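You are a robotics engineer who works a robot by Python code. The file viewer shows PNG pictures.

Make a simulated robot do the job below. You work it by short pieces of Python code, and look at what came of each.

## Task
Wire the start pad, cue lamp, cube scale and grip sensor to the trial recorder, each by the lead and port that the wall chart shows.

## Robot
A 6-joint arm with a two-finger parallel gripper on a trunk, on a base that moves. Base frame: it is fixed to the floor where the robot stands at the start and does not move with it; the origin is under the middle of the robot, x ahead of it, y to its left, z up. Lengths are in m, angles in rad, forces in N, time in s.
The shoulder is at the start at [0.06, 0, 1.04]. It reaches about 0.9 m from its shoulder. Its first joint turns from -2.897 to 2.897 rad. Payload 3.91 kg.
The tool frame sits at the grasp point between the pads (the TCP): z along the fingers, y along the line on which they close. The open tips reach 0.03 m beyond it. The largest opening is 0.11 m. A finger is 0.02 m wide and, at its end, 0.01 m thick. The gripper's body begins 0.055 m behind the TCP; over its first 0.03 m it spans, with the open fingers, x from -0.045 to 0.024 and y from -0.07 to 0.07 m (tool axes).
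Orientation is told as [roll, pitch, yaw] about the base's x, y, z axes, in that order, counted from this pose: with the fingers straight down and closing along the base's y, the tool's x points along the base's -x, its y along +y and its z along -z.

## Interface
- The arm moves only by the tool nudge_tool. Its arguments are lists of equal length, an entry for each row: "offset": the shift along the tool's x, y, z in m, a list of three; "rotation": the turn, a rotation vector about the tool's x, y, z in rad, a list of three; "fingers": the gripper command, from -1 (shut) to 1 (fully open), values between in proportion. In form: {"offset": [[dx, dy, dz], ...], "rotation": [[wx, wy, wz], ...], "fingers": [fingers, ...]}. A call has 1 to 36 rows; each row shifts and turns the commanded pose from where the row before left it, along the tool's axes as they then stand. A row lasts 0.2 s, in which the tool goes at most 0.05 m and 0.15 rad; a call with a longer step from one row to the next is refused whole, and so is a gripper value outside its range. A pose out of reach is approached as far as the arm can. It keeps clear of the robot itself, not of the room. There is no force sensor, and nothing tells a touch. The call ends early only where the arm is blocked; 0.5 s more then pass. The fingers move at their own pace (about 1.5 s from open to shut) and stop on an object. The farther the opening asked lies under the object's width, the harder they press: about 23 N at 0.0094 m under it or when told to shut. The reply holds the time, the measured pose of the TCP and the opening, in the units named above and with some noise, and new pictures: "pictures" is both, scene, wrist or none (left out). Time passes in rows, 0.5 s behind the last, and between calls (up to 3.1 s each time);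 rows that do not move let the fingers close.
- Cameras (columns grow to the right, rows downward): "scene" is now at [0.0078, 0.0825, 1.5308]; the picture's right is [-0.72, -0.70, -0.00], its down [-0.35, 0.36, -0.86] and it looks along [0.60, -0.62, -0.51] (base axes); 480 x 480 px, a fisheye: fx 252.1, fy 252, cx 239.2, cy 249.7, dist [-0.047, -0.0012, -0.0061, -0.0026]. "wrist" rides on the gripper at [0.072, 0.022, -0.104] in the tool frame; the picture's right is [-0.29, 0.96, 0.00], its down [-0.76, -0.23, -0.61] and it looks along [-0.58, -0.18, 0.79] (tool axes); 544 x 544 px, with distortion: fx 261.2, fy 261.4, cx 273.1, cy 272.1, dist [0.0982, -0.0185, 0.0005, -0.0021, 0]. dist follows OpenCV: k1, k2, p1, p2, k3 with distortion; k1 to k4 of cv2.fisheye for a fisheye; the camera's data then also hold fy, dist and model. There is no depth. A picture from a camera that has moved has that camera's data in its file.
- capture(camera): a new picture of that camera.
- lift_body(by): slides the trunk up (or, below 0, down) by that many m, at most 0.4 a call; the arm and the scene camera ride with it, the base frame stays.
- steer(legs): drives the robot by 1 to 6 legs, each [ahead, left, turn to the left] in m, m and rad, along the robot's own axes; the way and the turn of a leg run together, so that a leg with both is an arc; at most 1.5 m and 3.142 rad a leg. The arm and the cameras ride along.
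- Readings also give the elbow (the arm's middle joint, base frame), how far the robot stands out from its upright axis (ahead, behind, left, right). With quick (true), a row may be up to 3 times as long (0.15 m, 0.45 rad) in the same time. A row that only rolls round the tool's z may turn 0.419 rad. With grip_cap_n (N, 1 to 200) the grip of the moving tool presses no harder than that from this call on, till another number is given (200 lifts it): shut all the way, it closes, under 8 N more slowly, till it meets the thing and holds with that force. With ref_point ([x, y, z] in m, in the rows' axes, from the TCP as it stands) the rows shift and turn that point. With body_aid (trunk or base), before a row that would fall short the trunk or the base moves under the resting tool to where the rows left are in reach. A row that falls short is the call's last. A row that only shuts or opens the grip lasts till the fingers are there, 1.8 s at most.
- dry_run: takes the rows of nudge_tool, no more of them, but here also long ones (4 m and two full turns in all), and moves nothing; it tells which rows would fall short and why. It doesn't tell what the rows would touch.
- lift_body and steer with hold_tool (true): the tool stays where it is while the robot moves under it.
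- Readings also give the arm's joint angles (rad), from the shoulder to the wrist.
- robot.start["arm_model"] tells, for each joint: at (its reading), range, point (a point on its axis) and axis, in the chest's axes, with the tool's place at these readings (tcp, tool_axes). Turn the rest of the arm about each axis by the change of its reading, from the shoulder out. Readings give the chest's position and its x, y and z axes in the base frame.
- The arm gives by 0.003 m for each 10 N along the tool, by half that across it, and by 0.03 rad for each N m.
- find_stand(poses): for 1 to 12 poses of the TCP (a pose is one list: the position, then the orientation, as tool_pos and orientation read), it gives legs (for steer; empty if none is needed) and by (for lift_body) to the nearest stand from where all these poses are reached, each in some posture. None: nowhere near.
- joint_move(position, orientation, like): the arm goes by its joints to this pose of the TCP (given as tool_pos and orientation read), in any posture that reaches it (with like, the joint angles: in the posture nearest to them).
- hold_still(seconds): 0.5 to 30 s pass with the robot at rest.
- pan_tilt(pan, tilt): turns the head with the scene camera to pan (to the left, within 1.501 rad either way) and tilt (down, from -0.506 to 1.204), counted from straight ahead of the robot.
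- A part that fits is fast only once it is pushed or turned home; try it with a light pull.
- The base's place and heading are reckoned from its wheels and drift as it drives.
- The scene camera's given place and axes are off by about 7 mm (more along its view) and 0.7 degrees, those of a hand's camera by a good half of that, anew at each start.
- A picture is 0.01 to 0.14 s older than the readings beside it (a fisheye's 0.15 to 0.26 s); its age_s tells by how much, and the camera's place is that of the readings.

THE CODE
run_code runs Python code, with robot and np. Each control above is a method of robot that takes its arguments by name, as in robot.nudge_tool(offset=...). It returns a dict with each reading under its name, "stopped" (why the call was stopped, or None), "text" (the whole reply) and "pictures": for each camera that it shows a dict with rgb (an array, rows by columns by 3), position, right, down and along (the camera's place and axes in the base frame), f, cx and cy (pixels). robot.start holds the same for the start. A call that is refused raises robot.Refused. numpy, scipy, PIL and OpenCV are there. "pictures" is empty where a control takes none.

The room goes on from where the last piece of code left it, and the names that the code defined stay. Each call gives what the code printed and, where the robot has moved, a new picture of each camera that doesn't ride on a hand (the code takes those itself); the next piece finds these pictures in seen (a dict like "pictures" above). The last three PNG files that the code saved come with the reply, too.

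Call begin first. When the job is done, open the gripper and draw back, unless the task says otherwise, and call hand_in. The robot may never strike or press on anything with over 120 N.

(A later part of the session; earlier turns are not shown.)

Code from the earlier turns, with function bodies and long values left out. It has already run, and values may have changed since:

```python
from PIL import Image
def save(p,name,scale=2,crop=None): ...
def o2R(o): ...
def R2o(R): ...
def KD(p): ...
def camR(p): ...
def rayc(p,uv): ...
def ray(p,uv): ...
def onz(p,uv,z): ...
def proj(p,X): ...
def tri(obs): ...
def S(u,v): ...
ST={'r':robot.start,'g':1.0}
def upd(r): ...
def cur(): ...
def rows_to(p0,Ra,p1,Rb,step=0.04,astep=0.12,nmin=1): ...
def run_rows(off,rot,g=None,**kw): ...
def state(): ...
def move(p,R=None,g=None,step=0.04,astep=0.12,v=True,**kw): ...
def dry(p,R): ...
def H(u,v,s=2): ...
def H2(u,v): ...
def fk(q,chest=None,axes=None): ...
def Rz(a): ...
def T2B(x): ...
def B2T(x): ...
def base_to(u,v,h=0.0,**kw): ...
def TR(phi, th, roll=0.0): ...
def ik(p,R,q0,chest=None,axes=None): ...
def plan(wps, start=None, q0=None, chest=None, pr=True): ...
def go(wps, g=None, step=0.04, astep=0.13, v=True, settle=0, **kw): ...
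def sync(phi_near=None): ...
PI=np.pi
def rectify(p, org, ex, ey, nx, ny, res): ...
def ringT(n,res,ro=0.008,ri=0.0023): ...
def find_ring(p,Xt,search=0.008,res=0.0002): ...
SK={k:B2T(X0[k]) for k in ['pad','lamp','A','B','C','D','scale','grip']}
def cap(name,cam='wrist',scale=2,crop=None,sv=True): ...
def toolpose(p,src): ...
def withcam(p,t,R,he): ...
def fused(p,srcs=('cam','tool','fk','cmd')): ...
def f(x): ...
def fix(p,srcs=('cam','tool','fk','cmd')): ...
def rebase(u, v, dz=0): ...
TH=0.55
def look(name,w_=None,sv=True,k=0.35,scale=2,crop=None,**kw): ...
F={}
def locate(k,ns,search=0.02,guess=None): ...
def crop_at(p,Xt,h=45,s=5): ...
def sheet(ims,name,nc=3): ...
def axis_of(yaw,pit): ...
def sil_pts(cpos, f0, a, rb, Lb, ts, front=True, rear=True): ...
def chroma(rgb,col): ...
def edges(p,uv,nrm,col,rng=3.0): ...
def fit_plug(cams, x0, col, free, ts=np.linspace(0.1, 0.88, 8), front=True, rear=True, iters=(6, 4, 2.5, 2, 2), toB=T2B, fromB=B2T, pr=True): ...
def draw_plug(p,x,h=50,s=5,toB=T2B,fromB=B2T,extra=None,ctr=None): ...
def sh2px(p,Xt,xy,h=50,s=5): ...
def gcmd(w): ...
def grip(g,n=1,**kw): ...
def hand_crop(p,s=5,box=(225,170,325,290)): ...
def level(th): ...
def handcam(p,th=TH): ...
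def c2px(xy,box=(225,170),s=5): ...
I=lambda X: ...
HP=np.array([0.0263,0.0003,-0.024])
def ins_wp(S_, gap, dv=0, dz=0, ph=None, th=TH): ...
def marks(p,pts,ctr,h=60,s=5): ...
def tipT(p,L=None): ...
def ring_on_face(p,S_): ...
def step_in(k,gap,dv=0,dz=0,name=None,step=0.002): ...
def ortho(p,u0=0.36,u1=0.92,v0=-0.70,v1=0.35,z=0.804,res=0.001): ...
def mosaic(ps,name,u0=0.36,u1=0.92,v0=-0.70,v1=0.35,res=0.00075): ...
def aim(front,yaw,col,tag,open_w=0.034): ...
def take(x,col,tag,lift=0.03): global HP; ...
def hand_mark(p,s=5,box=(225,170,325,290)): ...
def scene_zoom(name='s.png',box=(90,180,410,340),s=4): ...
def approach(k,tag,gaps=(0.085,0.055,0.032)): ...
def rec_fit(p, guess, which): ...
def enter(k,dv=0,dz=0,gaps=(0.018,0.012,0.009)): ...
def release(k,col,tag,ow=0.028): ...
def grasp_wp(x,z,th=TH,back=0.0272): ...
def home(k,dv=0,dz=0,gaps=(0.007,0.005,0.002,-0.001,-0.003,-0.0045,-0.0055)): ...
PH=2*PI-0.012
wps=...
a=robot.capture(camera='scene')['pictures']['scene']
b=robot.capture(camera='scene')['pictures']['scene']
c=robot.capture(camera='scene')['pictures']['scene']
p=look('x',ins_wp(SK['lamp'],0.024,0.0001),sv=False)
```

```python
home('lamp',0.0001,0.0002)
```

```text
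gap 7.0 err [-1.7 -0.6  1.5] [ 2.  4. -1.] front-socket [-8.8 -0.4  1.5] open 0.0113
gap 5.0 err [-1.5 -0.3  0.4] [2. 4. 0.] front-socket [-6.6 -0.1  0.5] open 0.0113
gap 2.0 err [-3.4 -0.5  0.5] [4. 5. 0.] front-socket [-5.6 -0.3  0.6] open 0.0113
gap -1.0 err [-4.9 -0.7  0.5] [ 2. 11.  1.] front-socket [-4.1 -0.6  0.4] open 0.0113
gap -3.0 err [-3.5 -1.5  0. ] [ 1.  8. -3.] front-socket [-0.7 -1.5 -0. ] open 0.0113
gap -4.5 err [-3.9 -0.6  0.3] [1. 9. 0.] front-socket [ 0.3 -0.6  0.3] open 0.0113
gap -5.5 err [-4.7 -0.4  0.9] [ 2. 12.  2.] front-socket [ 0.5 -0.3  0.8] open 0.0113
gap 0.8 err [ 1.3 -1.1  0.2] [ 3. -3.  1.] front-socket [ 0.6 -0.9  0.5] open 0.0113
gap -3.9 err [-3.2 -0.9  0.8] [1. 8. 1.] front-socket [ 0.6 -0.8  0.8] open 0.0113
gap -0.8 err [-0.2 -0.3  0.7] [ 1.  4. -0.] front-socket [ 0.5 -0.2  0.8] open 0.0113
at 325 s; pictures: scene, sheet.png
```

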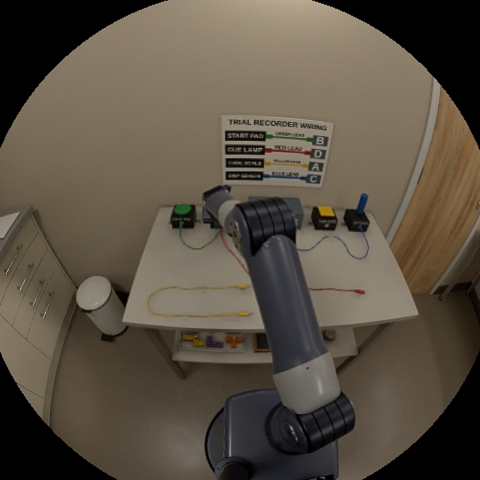

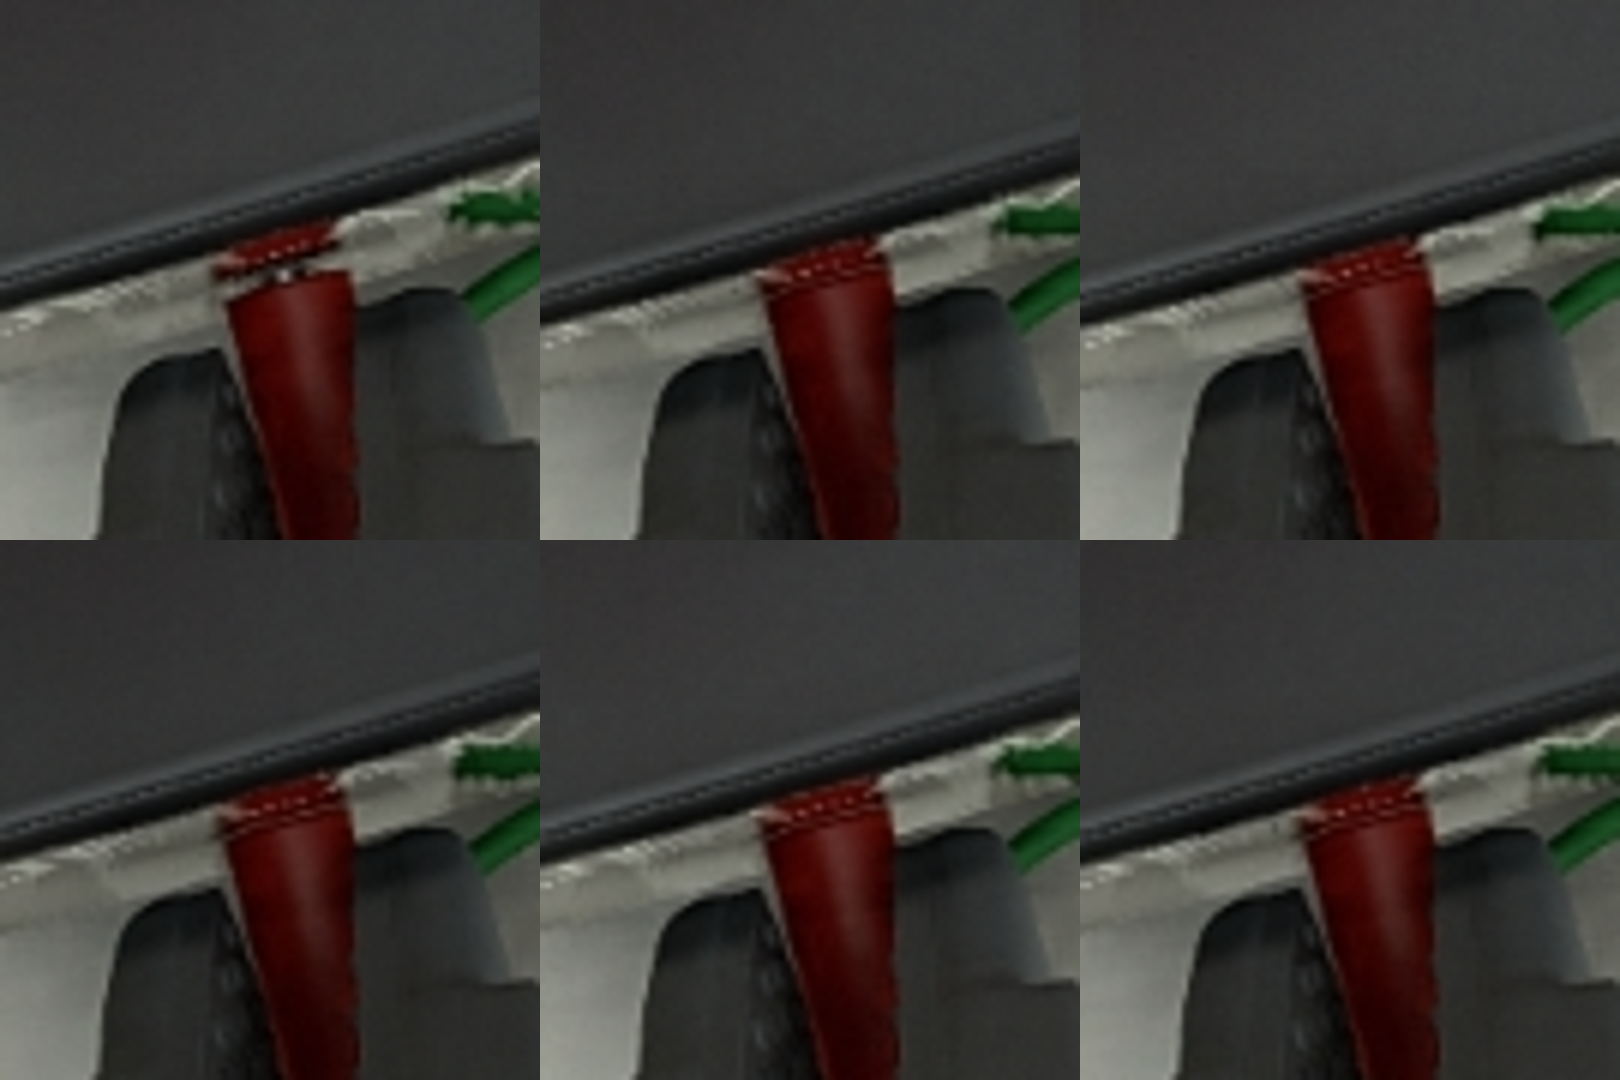

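```python
release('lamp','r','rf')
go([(0.64,0.0,1.0,2*PI-0.4,0.4),(0.55,-0.12,1.02,PI+0.5,0.0)],g=1.0)
rebase(0.035,-0.40)
ps=[look('v%d'%i,w_,sv=False) for i,w_ in enumerate([(0.58,-0.10,1.03,PI,0.1),(0.58,-0.25,1.04,PI,0.1),(0.58,-0.45,1.04,PI,0.1)])]
mosaic(ps,'map.png')
for n in ['v1','v2']: print(n,rec_fit(F[n],np.array([0.8135,-0.262,0.8305]),'D'))
```

```text
opening 0.0281
t 327.2 cmd [0.7515 0.0249 0.9147 6.2712 0.55  ] err mm [-0.2  1.   0.3] mrad [-3.  1. -3.] open 0.0281 q [-0.372, 0.92, 0.0, 0.965, -0.281, 0.757, -2.613]
plug [0.8184 0.0247 0.8306 6.2671 0.     0.0061 0.0273] rms 0.17 n 20
plug front minus socket, mm [0.7 0.6 0. ]
t 332.0 cmd [ 0.55   -0.12    1.02    3.6416  0.    ] err mm [-0.4 -0.4 -0.1] mrad [ 1. -3. -2.] open 0.1093 q [-0.141, 0.445, 0.0, 1.323, 0.0, 1.37, -0.37]
t 333.8 pos [0.4665, -0.4409, 1.0209] ori [-0.001, -0.002, 0.297] open 0.1093 q [-0.141, 0.445, 0.0, 1.323, 0.0, 1.372, -0.374] base [-0.044, -0.3906, -0.216] chest z 0.9787
base in table frame [ 0.0358 -0.3914  0.    ] -0.012500000000000011
sync [ 0.5461 -0.3379  1.0209  3.6421 -0.002 ]
t 336.4 cmd [ 0.58   -0.1     1.03    3.1416  0.1   ] err mm [-0.8  1.4 -1.2] mrad [-1.  2. -1.] open 0.1093 q [-0.545, 0.826, 0.0, 0.7, 0.052, 1.703, 0.536]
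t 337.9 cmd [ 0.58   -0.25    1.04    3.1416  0.1   ] err mm [ 1.7 -0.8 -0.2] mrad [1. 2. 0.] open 0.1093 q [-0.293, 0.634, 0.0, 0.986, 0.03, 1.62, 0.279]
t 339.7 cmd [ 0.58   -0.45    1.04    3.1416  0.1   ] err mm [-0.3 -0.9  0.8] mrad [-2. -6.  1.] open 0.1093 q [0.093, 0.578, 0.0, 1.07, -0.01, 1.588, -0.108]
v1 None
v2 None
at 340 s; pictures: scene, rfo.png, map.png
```

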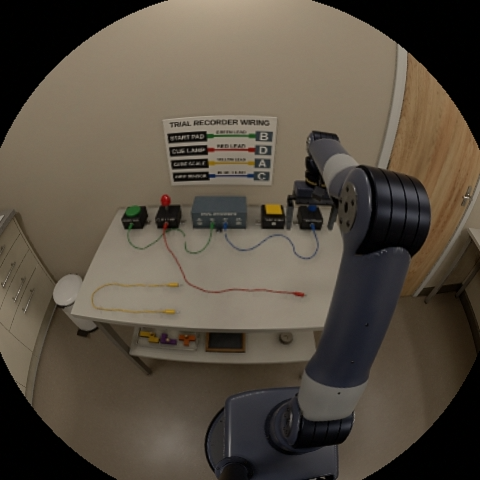

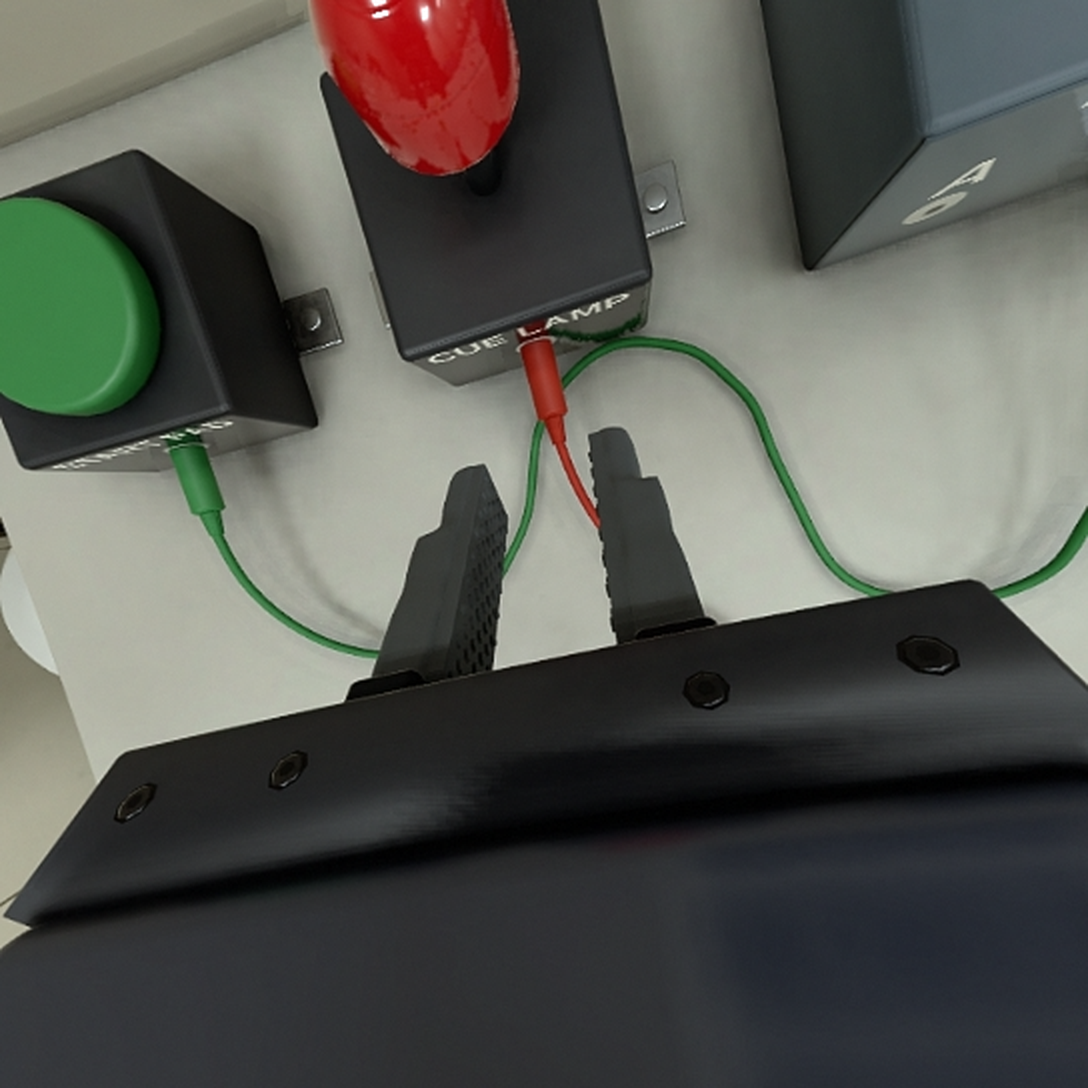

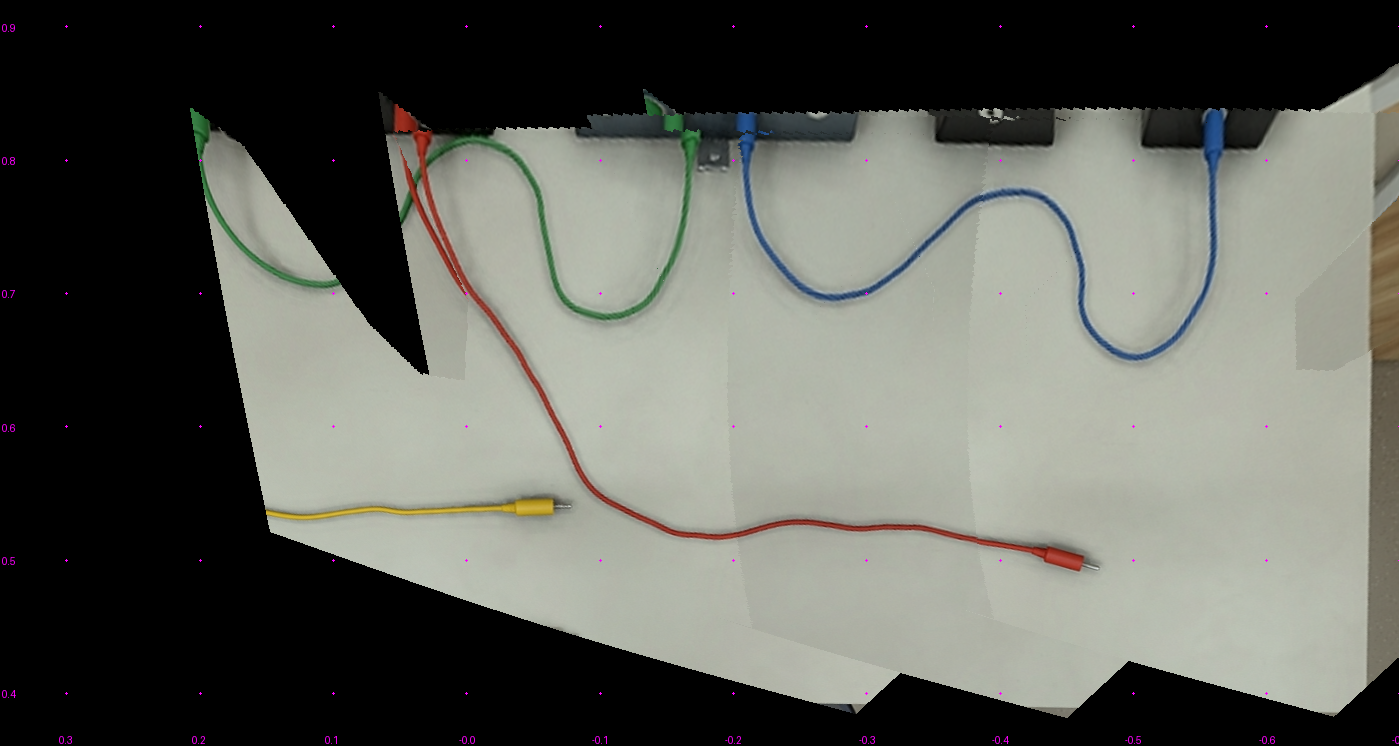

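```python
vs=[(0.70,-0.30,0.94,PI,-0.45),(0.71,-0.20,0.93,PI,-0.5)]
for i,w_ in enumerate(vs): look('e%d'%i,w_,sv=False)
SK['D']=np.array([0.8135,-0.26,0.8305])
X=locate('D',['e0','e1'])
for n in ['e0','e1']: print(n,rec_fit(F[n],X,'D'))
SK['D'][:2]=X[:2]
wps=[(0.51,-0.44,0.92,4.55,TH),(0.64,-0.48,0.95,5.2,TH),(0.70,-0.36,0.95,5.8,TH),(0.72,-0.26,0.92,PH,TH)]
print(plan([(0.53,-0.42,0.97,4.0,0.3),(0.505,-0.435,0.9,4.45,TH),(0.505,-0.435,0.83,4.45,TH)]+wps+[(0.79,-0.26,0.855,PH,TH)]))
go((0.53,-0.42,0.97,4.0,0.3))
xr=aim((0.498,-0.461),4.45,'r','rn')
```

```text
t 341.6 cmd [ 0.7    -0.3     0.94    3.1416 -0.45  ] err mm [1.5 2.5 0. ] mrad [ 3.  1. -3.] open 0.1093 q [-0.197, 0.73, 0.0, 1.197, -0.11, 0.775, 0.248]
t 342.9 cmd [ 0.71   -0.2     0.93    3.1416 -0.5   ] err mm [ 0.4  0.8 -0.7] mrad [-1. -0.  5.] open 0.1093 q [-0.377, 0.817, 0.0, 1.096, -0.246, 0.77, 0.496]
D [ 0.815  -0.2616  0.8295] n 2 [[-0.0, -0.1], [0.0, 0.0]]
e0 (array([ 0.8147, -0.2616,  0.83  , -0.0117]), np.float64(0.16), 2)
e1 None
[ 0.53 -0.42  0.97  4.    0.3 ] q [-0.06  0.55  0.    1.35 -0.22  1.45 -0.76] margin 0.56 err 0.0000 minq5 0.87
[ 0.505 -0.435  0.9    4.45   0.55 ] q [-0.16  0.61  0.    1.58 -0.53  1.24 -0.91] margin 0.61 err 0.0000 minq5 1.24
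[ 0.505 -0.435  0.83   4.45   0.55 ] q [-0.16  0.75  0.    1.61 -0.57  1.09 -0.81] margin 0.84 err 0.0000 minq5 1.09
[ 0.51 -0.44  0.92  4.55  0.55] q [-0.16  0.56  0.    1.58 -0.56  1.23 -1.01] margin 0.77 err 0.0000 minq5 1.16
[ 0.64 -0.48  0.95  5.2   0.55] q [-0.04  0.65  0.    1.33 -0.59  0.98 -1.74] margin 0.83 err 0.0000 minq5 0.98
[ 0.7  -0.36  0.95  5.8   0.55] q [-0.18  0.71  0.    1.23 -0.46  0.8  -2.24] margin 0.77 err 0.0000 minq5 0.80
[ 0.72   -0.26    0.92    6.2712  0.55  ] q [-0.27  0.79  0.    1.19 -0.24  0.64 -2.72] margin 0.28 err 0.0000 minq5 0.64
[ 0.79   -0.26    0.855   6.2712  0.55  ] q [-0.24  1.06  0.    0.9  -0.2   0.66 -2.77] margin 0.23 err 0.0000 minq5 0.64
True
t 345.4 cmd [ 0.53 -0.42  0.97  4.    0.3 ] err mm [ 1.  -1.2 -0.2] mrad [4. 2. 2.] open 0.1093 q [-0.056, 0.553, 0.0, 1.347, -0.215, 1.45, -0.771]
t 346.9 cmd [ 0.5051 -0.4347  0.9     4.45    0.55  ] err mm [0.5 0.5 1.3] mrad [ 3. -2. -1.] open 0.0546 q [-0.161, 0.609, 0.0, 1.574, -0.531, 1.241, -0.915]
plug [ 0.498  -0.4602  0.807   4.4482  0.      0.0061  0.0273] rms 0.1 n 24
t 348.0 cmd [ 0.5051 -0.4339  0.85    4.4482  0.55  ] err mm [-0.1 -0.8  1.7] mrad [-1. -2.  1.] open 0.0345 q [-0.161, 0.707, 0.0, 1.604, -0.557, 1.133, -0.841]
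plug [ 0.4976 -0.4605  0.807   4.447   0.      0.0061  0.0273] rms 0.18 n 24
at 348 s; pictures: scene, rnb.png, sheet.png
```

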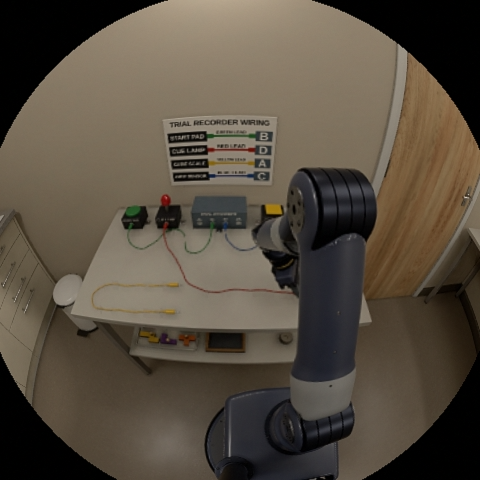

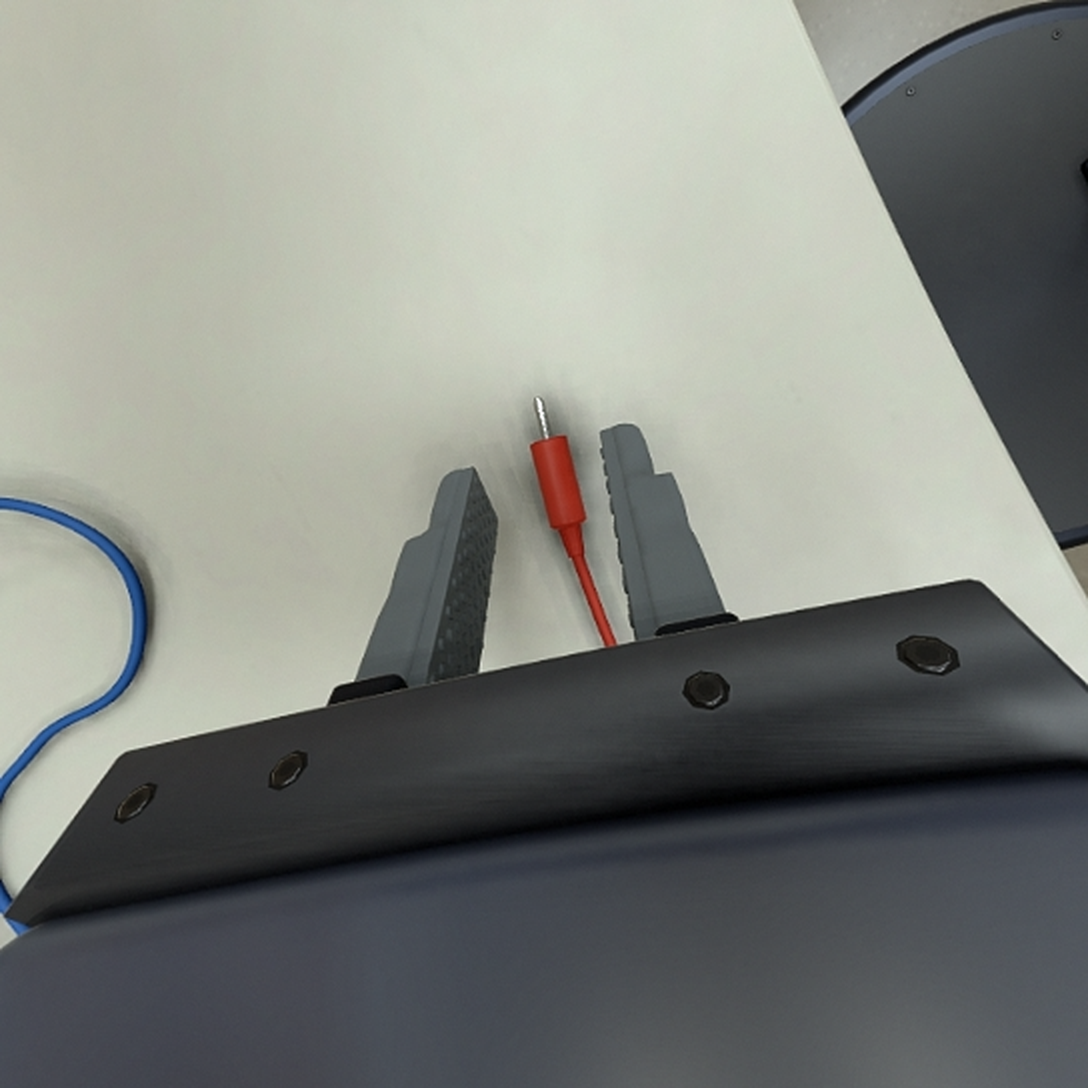

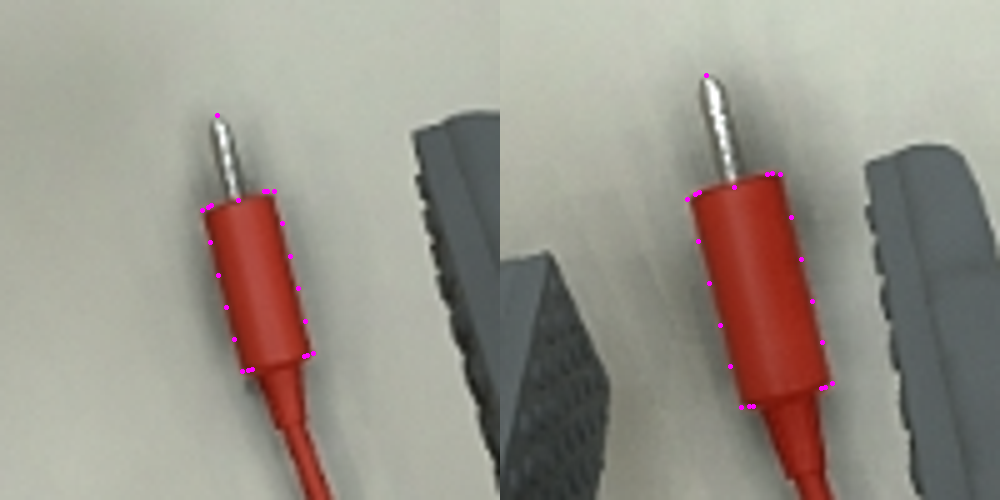

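```python
xr=take(xr,'r','rn'); HP[1]=0.0
Image.open('sheet.png').save('take.png')
if 0.009<ST['r']['opening']<0.013:
    go(wps,step=0.025,astep=0.1)
    approach('D','rn',gaps=(0.064,0.048,0.032))
    for n in ['rnn0','rnn1','rnn2']: print(n,rec_fit(F[n],SK['D'],'D'),tipT(F[n]))
    sheet([hand_mark(F[n],7,(235,180,305,285)) for n in ('rn0','rn2','rnn2')],'hm.png')
```

```text
t 350.0 cmd [ 0.5046 -0.4342  0.8309  4.4455  0.55  ] err mm [-1.3  1.3  1.4] mrad [ 3.  0. -4.] open 0.0345 q [-0.162, 0.749, 0.0, 1.611, -0.565, 1.098, -0.806]
opening 0.0109
plug [ 0.0272  0.0013 -0.024   0.0048  0.      0.0061  0.0273] rms 0.25 n 24
z [0.8318 0.8303 0.8309] HP [ 0.0272  0.0003 -0.024 ]
t 352.5 cmd [ 0.5046 -0.4342  0.8609  4.4455  0.55  ] err mm [0.4 1.2 0.1] mrad [-1.  1. -4.] open 0.0109 q [-0.162, 0.689, 0.0, 1.597, -0.548, 1.161, -0.85]
t 357.1 cmd [ 0.72   -0.26    0.92    6.2712  0.55  ] err mm [ 1.5  1.9 -0.7] mrad [ 0.  2. -3.] open 0.0109 q [-0.274, 0.796, 0.0, 1.183, -0.237, 0.646, -2.714]
t 358.6 cmd [ 0.7238 -0.2605  0.8545  6.2712  0.55  ] err mm [-0.2 -1.  -1.5] mrad [ 3.  1. -4.] open 0.0109 q [-0.271, 0.901, 0.0, 1.216, -0.29, 0.511, -2.653]
ring [ 0.8129 -0.261   0.8305] 0.94 tip [ 0.7647 -0.2616  0.8289]
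t 359.5 cmd [ 0.7378 -0.2601  0.8545  6.2712  0.55  ] err mm [ 1.1  1.2 -0.1] mrad [ 3.  1. -4.] open 0.0109 q [-0.265, 0.932, 0.0, 1.148, -0.269, 0.545, -2.679]
ring [ 0.814  -0.2608  0.8305] 0.95 tip [ 0.7804 -0.2604  0.8304]
t 360.5 cmd [ 0.7545 -0.2601  0.8545  6.2712  0.55  ] err mm [ 1.2  0.7 -0.9] mrad [-2.  0. -0.] open 0.0109 q [-0.258, 0.969, 0.0, 1.079, -0.246, 0.572, -2.716]
ring [ 0.8135 -0.2608  0.8305] 0.94 tip [ 0.796  -0.2607  0.8298]
tri [ 0.8145 -0.2605  0.8283]
socket D [ 0.8135 -0.2608  0.8305]
rnn0 None [ 0.7647 -0.2616  0.8289]
rnn1 None [ 0.7804 -0.2604  0.8304]
rnn2 None [ 0.796  -0.2607  0.8298]
at 361 s; pictures: scene, rnn1.png, sheet.png, hm.png
```

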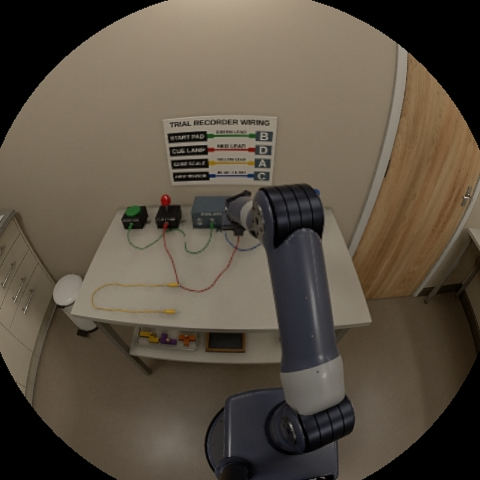

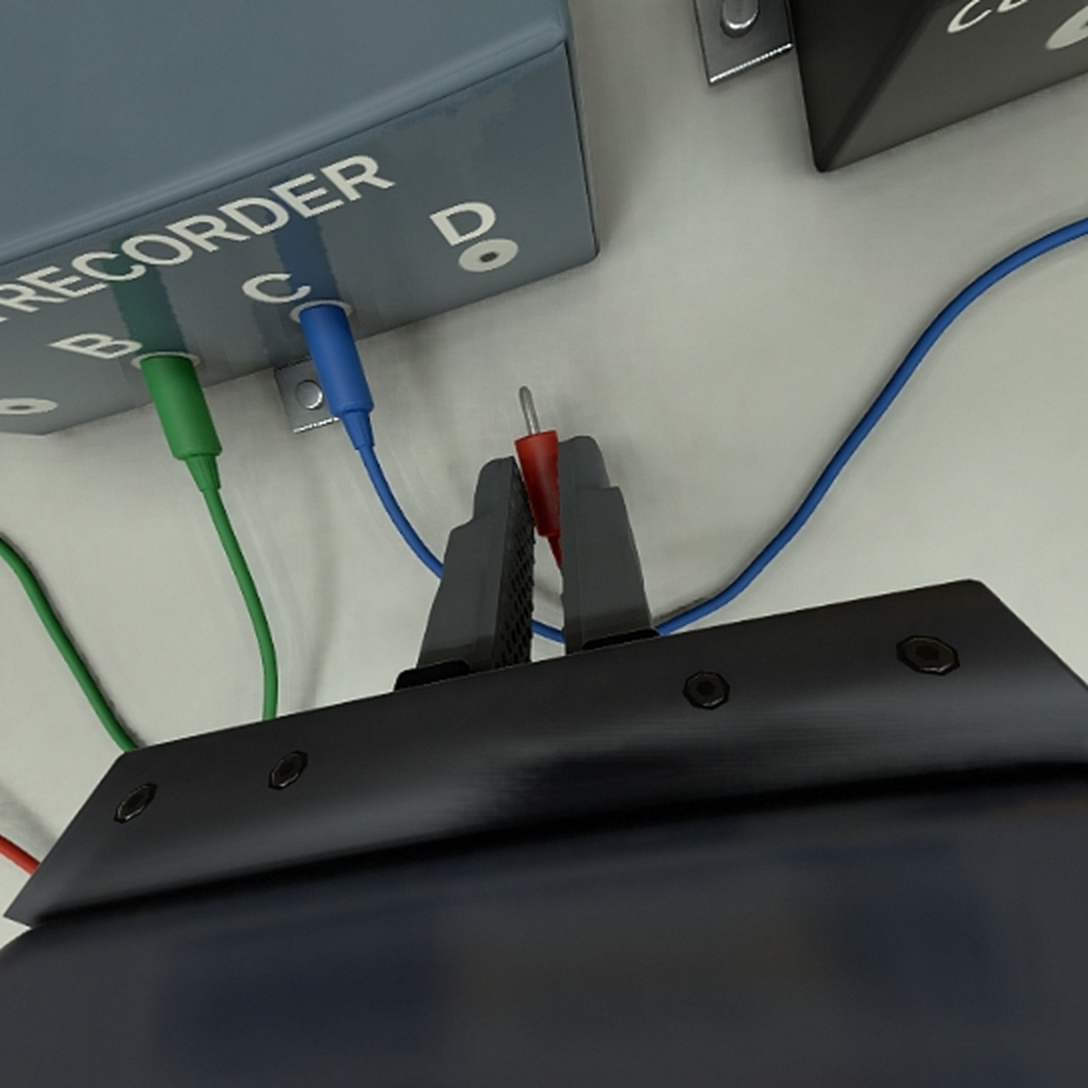

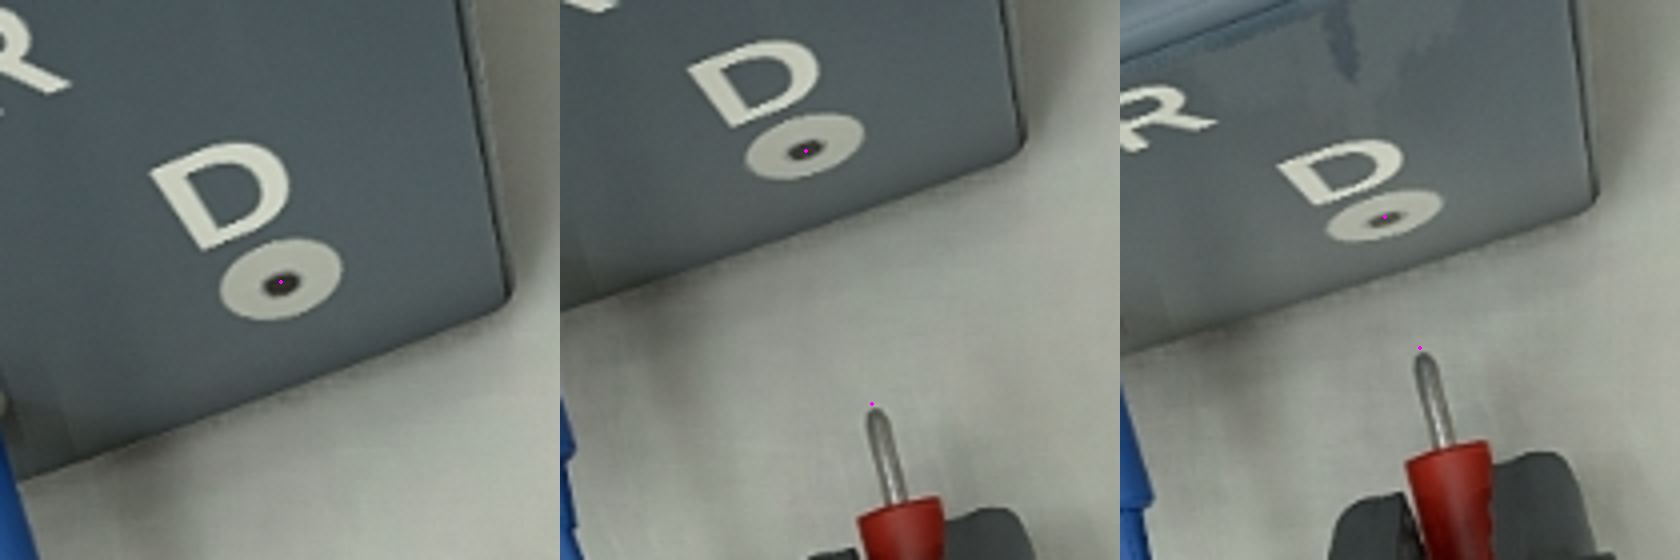

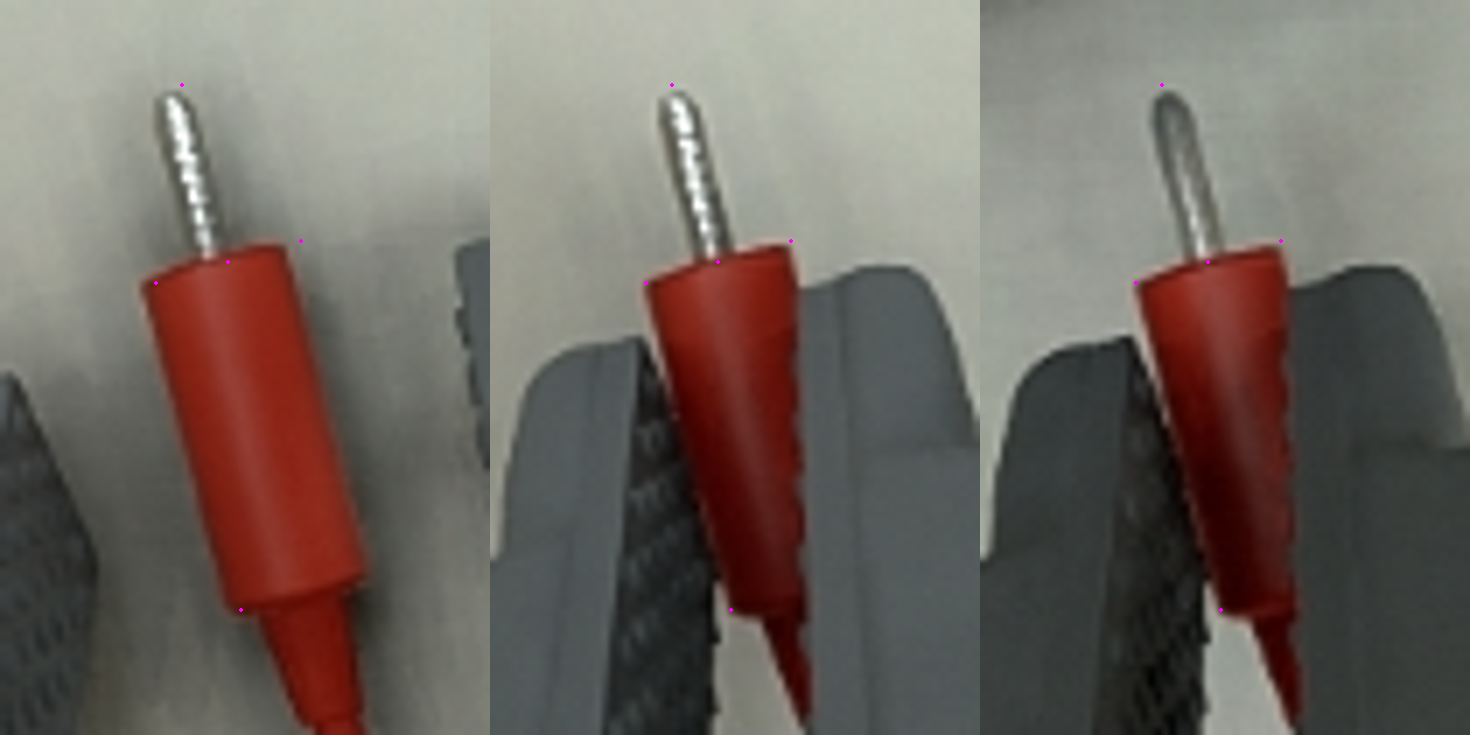

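```python
HP[0]=0.027
p=look('x',ins_wp(SK['D'],0.024,0.0001),sv=False); print(ring_on_face(p,SK['D']),tipT(p))
enter('D',0.0001,0.0002)
```

```text
t 361.4 cmd [ 0.7626 -0.2601  0.8545  6.2712  0.55  ] err mm [0.1 1.3 0.5] mrad [-0.  0.  1.] open 0.0109 q [-0.255, 0.986, 0.0, 1.038, -0.236, 0.592, -2.728]
(array([ 0.8135, -0.2602,  0.8305]), 0.9381096363067627) [ 0.804  -0.2599  0.8308]
gap 18.0 err [ 0.  -0.4  0.4] [-2. -0. -0.] front-socket [-18.   -0.2   0.6] open 0.0109
gap 12.0 err [-0.3 -0.3  0.8] [-0.  2.  1.] front-socket [-12.3  -0.1   0.9] open 0.0109
gap 9.0 err [-1.2  0.6  0.2] [1. 3. 3.] front-socket [-10.3   1.    0.3] open 0.0109
at 364 s; pictures: scene, sheet.png
```

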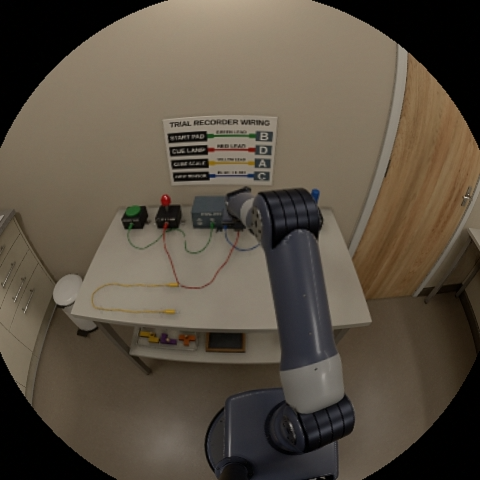

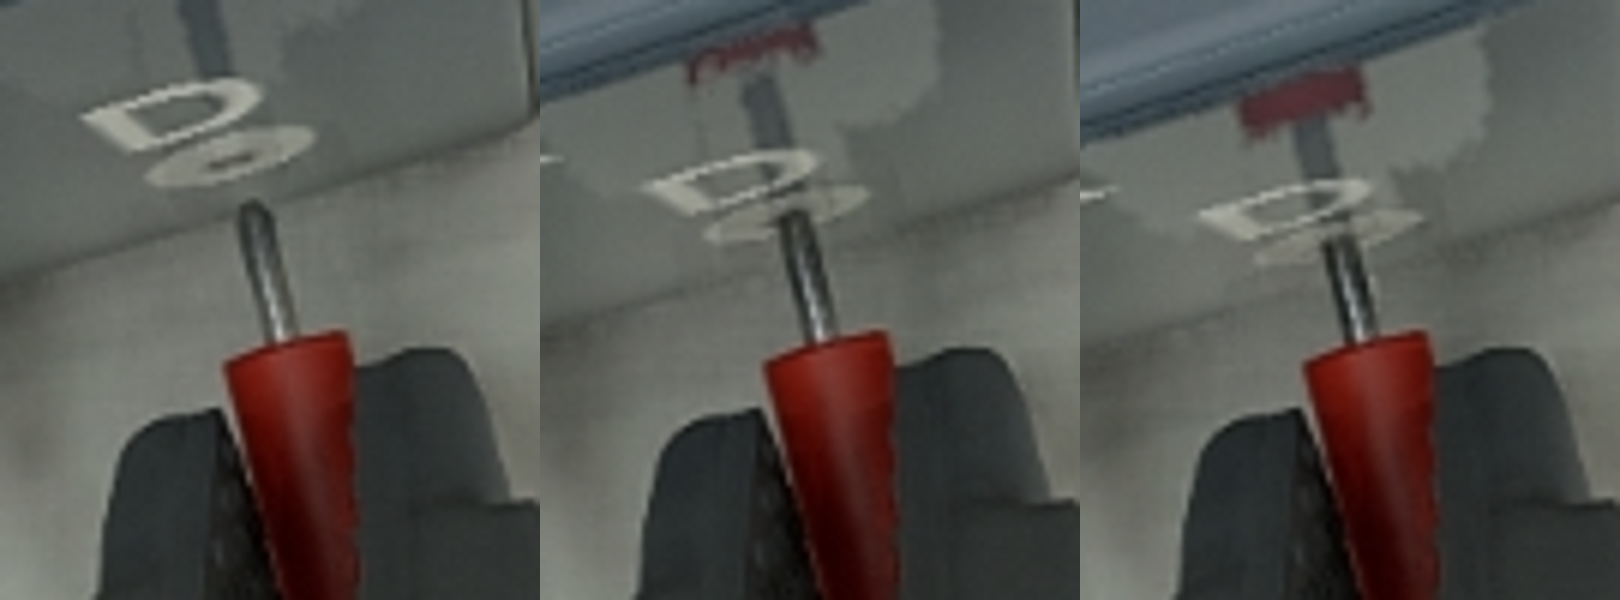

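```python
home('D',0.0004,0.0001)
```

```text
gap 7.0 err [-1.6  0.2 -0.3] [0. 4. 1.] front-socket [-8.7  0.7 -0.4] open 0.0109
gap 5.0 err [-0.8  0.5 -0.1] [-0.  4.  1.] front-socket [-5.9  1.  -0.1] open 0.0109
gap 2.0 err [-2.6 -0.   0.2] [-2.  8. -2.] front-socket [-4.8  0.3  0. ] open 0.0109
gap -1.0 err [-4.4  0.8  0.2] [-2. 12. -1.] front-socket [-3.6  1.1 -0. ] open 0.0109
gap -3.0 err [-2.5  0.5  0.3] [-1. 10.  2.] front-socket [0.3 0.9 0.2] open 0.0109
gap -4.5 err [-4.2  1.   0.2] [-2. 11. -1.] front-socket [ 0.1  1.3 -0. ] open 0.0109
gap -5.5 err [-5.   0.8  0.2] [-1. 13.  0.] front-socket [ 0.2  1.1 -0. ] open 0.0109
gap 1.1 err [1.  0.2 0.2] [ 0. -3.  3.] front-socket [-0.1  0.7  0.4] open 0.0109
gap -3.6 err [-3.3  0.3 -0.2] [-3.  7. -1.] front-socket [ 0.2  0.6 -0.3] open 0.0109
gap -0.5 err [-0.4  0.3  0.5] [-2.  4. -1.] front-socket [0.  0.6 0.5] open 0.0109
at 373 s; pictures: scene, sheet.png
```

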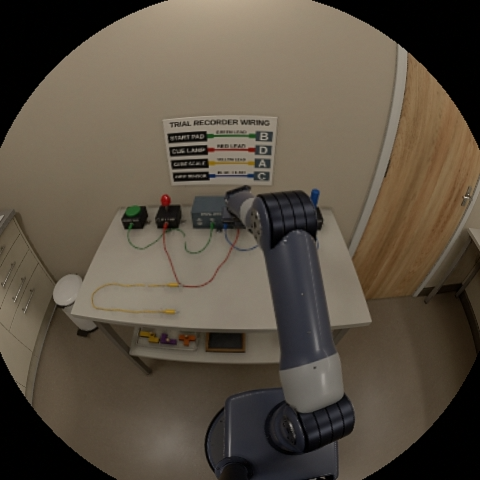

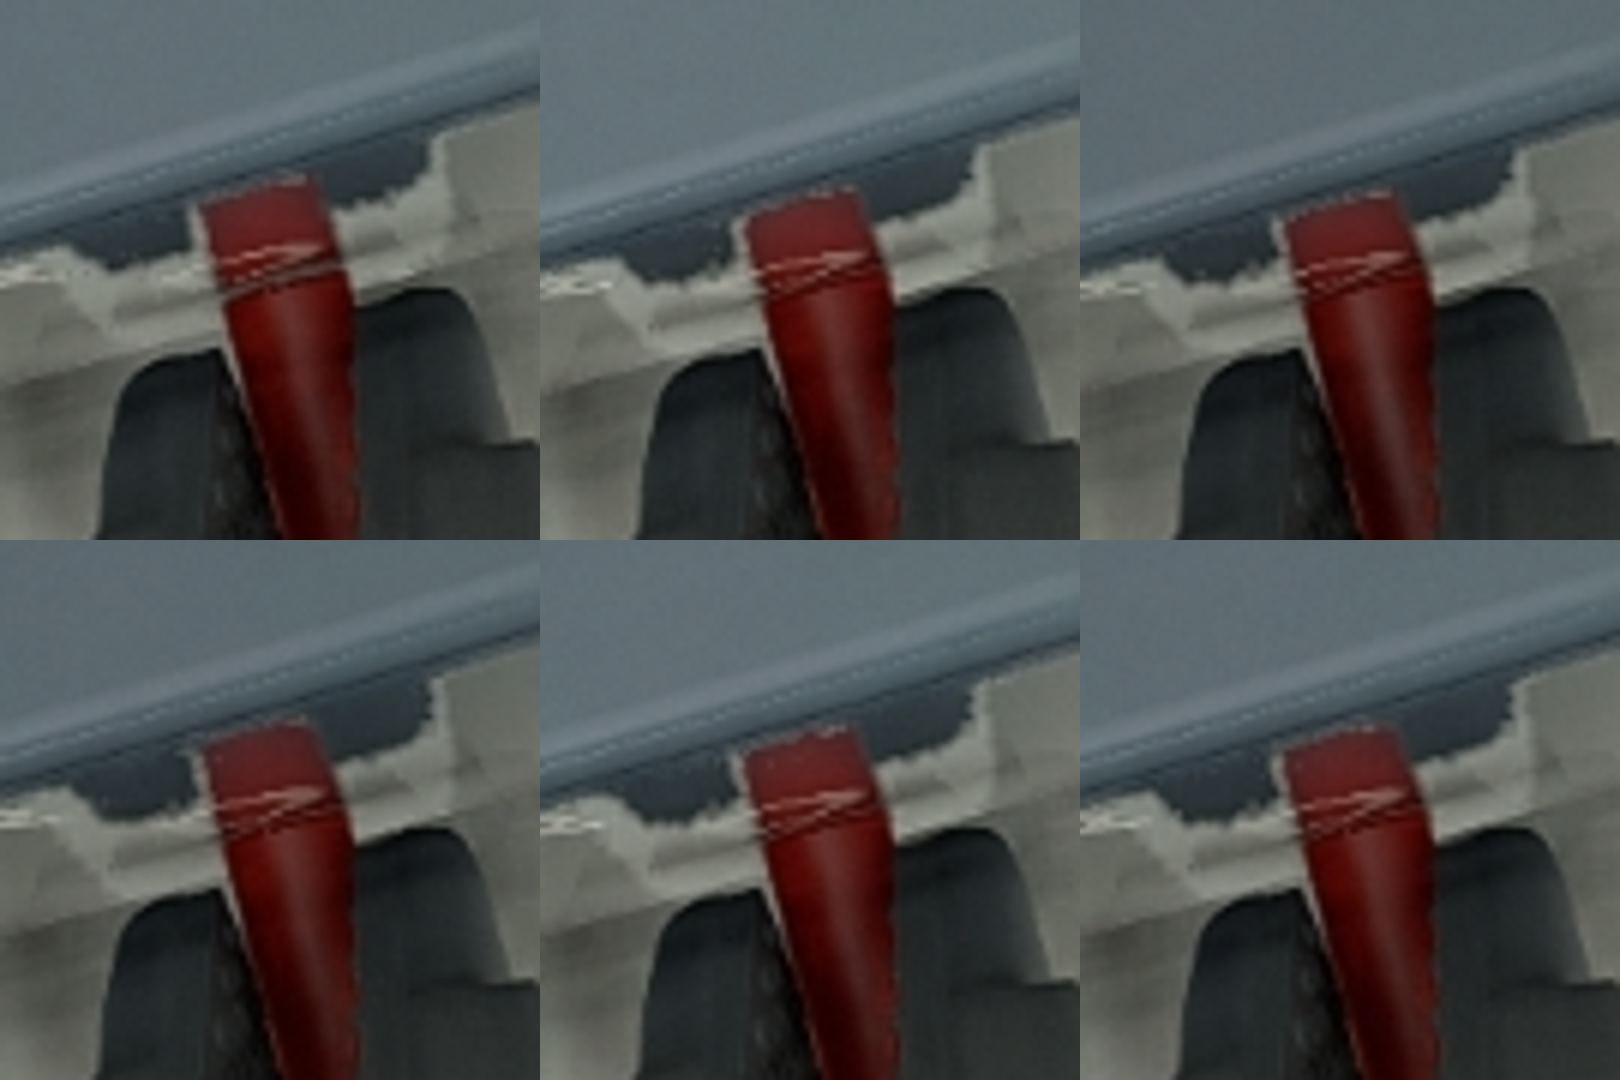

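```python
release('D','r','rn',0.026)
go([(0.64,-0.26,1.0,2*PI-0.4,0.4),(0.55,-0.33,1.02,PI+0.5,0.0)],g=1.0)
rebase(0.035,-0.26)
vs=[(0.70,-0.14,0.94,PI,-0.45),(0.71,-0.07,0.94,PI,-0.5)]
for i,w_ in enumerate(vs): look('e%d'%i,w_,sv=False)
SK['A']=np.array([0.816,-0.111,0.8305])
X=locate('A',['e0','e1']); SK['A'][:2]=X[:2]
for n in ['e0','e1']: print(n,rec_fit(F[n],X,'A'))
ps=[look('v%d'%i,w_,sv=False) for i,w_ in enumerate([(0.55,0.06,1.02,PI,0.1),(0.55,-0.10,1.03,PI,0.1)])]
mosaic(ps,'map.png',v0=-0.4,v1=0.35,res=0.0006)
look('y0',(0.55,-0.06,0.93,4.3,0.3))
```

```text
opening 0.0261
t 376.0 cmd [ 0.7471 -0.2601  0.9146  6.2712  0.55  ] err mm [-0.1  0.5  0.3] mrad [-3.  5. -1.] open 0.0261 q [-0.262, 0.866, 0.0, 1.066, -0.215, 0.689, -2.752]
plug [ 0.8137 -0.2595  0.8305  6.2664  0.      0.0061  0.0273] rms 0.14 n 20
plug front minus socket, mm [0.1 1.4 0. ]
t 380.9 cmd [ 0.55   -0.33    1.02    3.6416  0.    ] err mm [ 0.2 -0.6  0.9] mrad [-1.  2.  3.] open 0.1102 q [-0.155, 0.459, 0.0, 1.302, 0.002, 1.381, -0.36]
t 382.4 pos [0.4964, -0.3047, 1.021] ori [0.0, 0.002, 0.301] open 0.1102 q [-0.155, 0.459, 0.0, 1.302, 0.002, 1.382, -0.36] base [-0.0236, -0.2637, -0.214] chest z 0.9796
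base in table frame [ 0.0302 -0.263   0.    ] -0.01050000000000001
sync [ 0.5478 -0.1982  1.021   3.6461  0.002 ]
t 384.8 cmd [ 0.7    -0.14    0.94    3.1416 -0.45  ] err mm [ 0.7 -0.7 -0.7] mrad [-2.  3. -1.] open 0.1102 q [-0.248, 0.747, 0.0, 1.169, -0.143, 0.796, 0.316]
t 385.9 cmd [ 0.71   -0.07    0.94    3.1416 -0.5   ] err mm [ 1.  -0.5 -1. ] mrad [ 0.  3. -0.] open 0.1102 q [-0.37, 0.808, 0.0, 1.077, -0.237, 0.799, 0.487]
A [ 0.8168 -0.1103  0.8305] n 2 [[0.1, 0.3], [-0.1, -0.3]]
e0 None
e1 None
t 387.8 cmd [0.55   0.06   1.02   3.1416 0.1   ] err mm [-0.4  0.6 -0.1] mrad [4. 1. 0.] open 0.1102 q [-0.609, 0.794, 0.0, 0.78, 0.061, 1.648, 0.599]
t 389.5 cmd [ 0.55   -0.1     1.03    3.1416  0.1   ] err mm [0.6 0.1 0.6] mrad [ 6.  1. -0.] open 0.1102 q [-0.34, 0.574, 0.0, 1.107, 0.038, 1.553, 0.326]
t 392.2 cmd [ 0.55 -0.06  0.93  4.3   0.3 ] err mm [-0.1 -0.  -0.5] mrad [-4. -6.  0.] open 0.1102 q [-0.51, 0.78, 0.0, 1.105, -0.185, 1.494, -0.623]
at 392 s; pictures: scene, rno.png, map.png, y0.png
```

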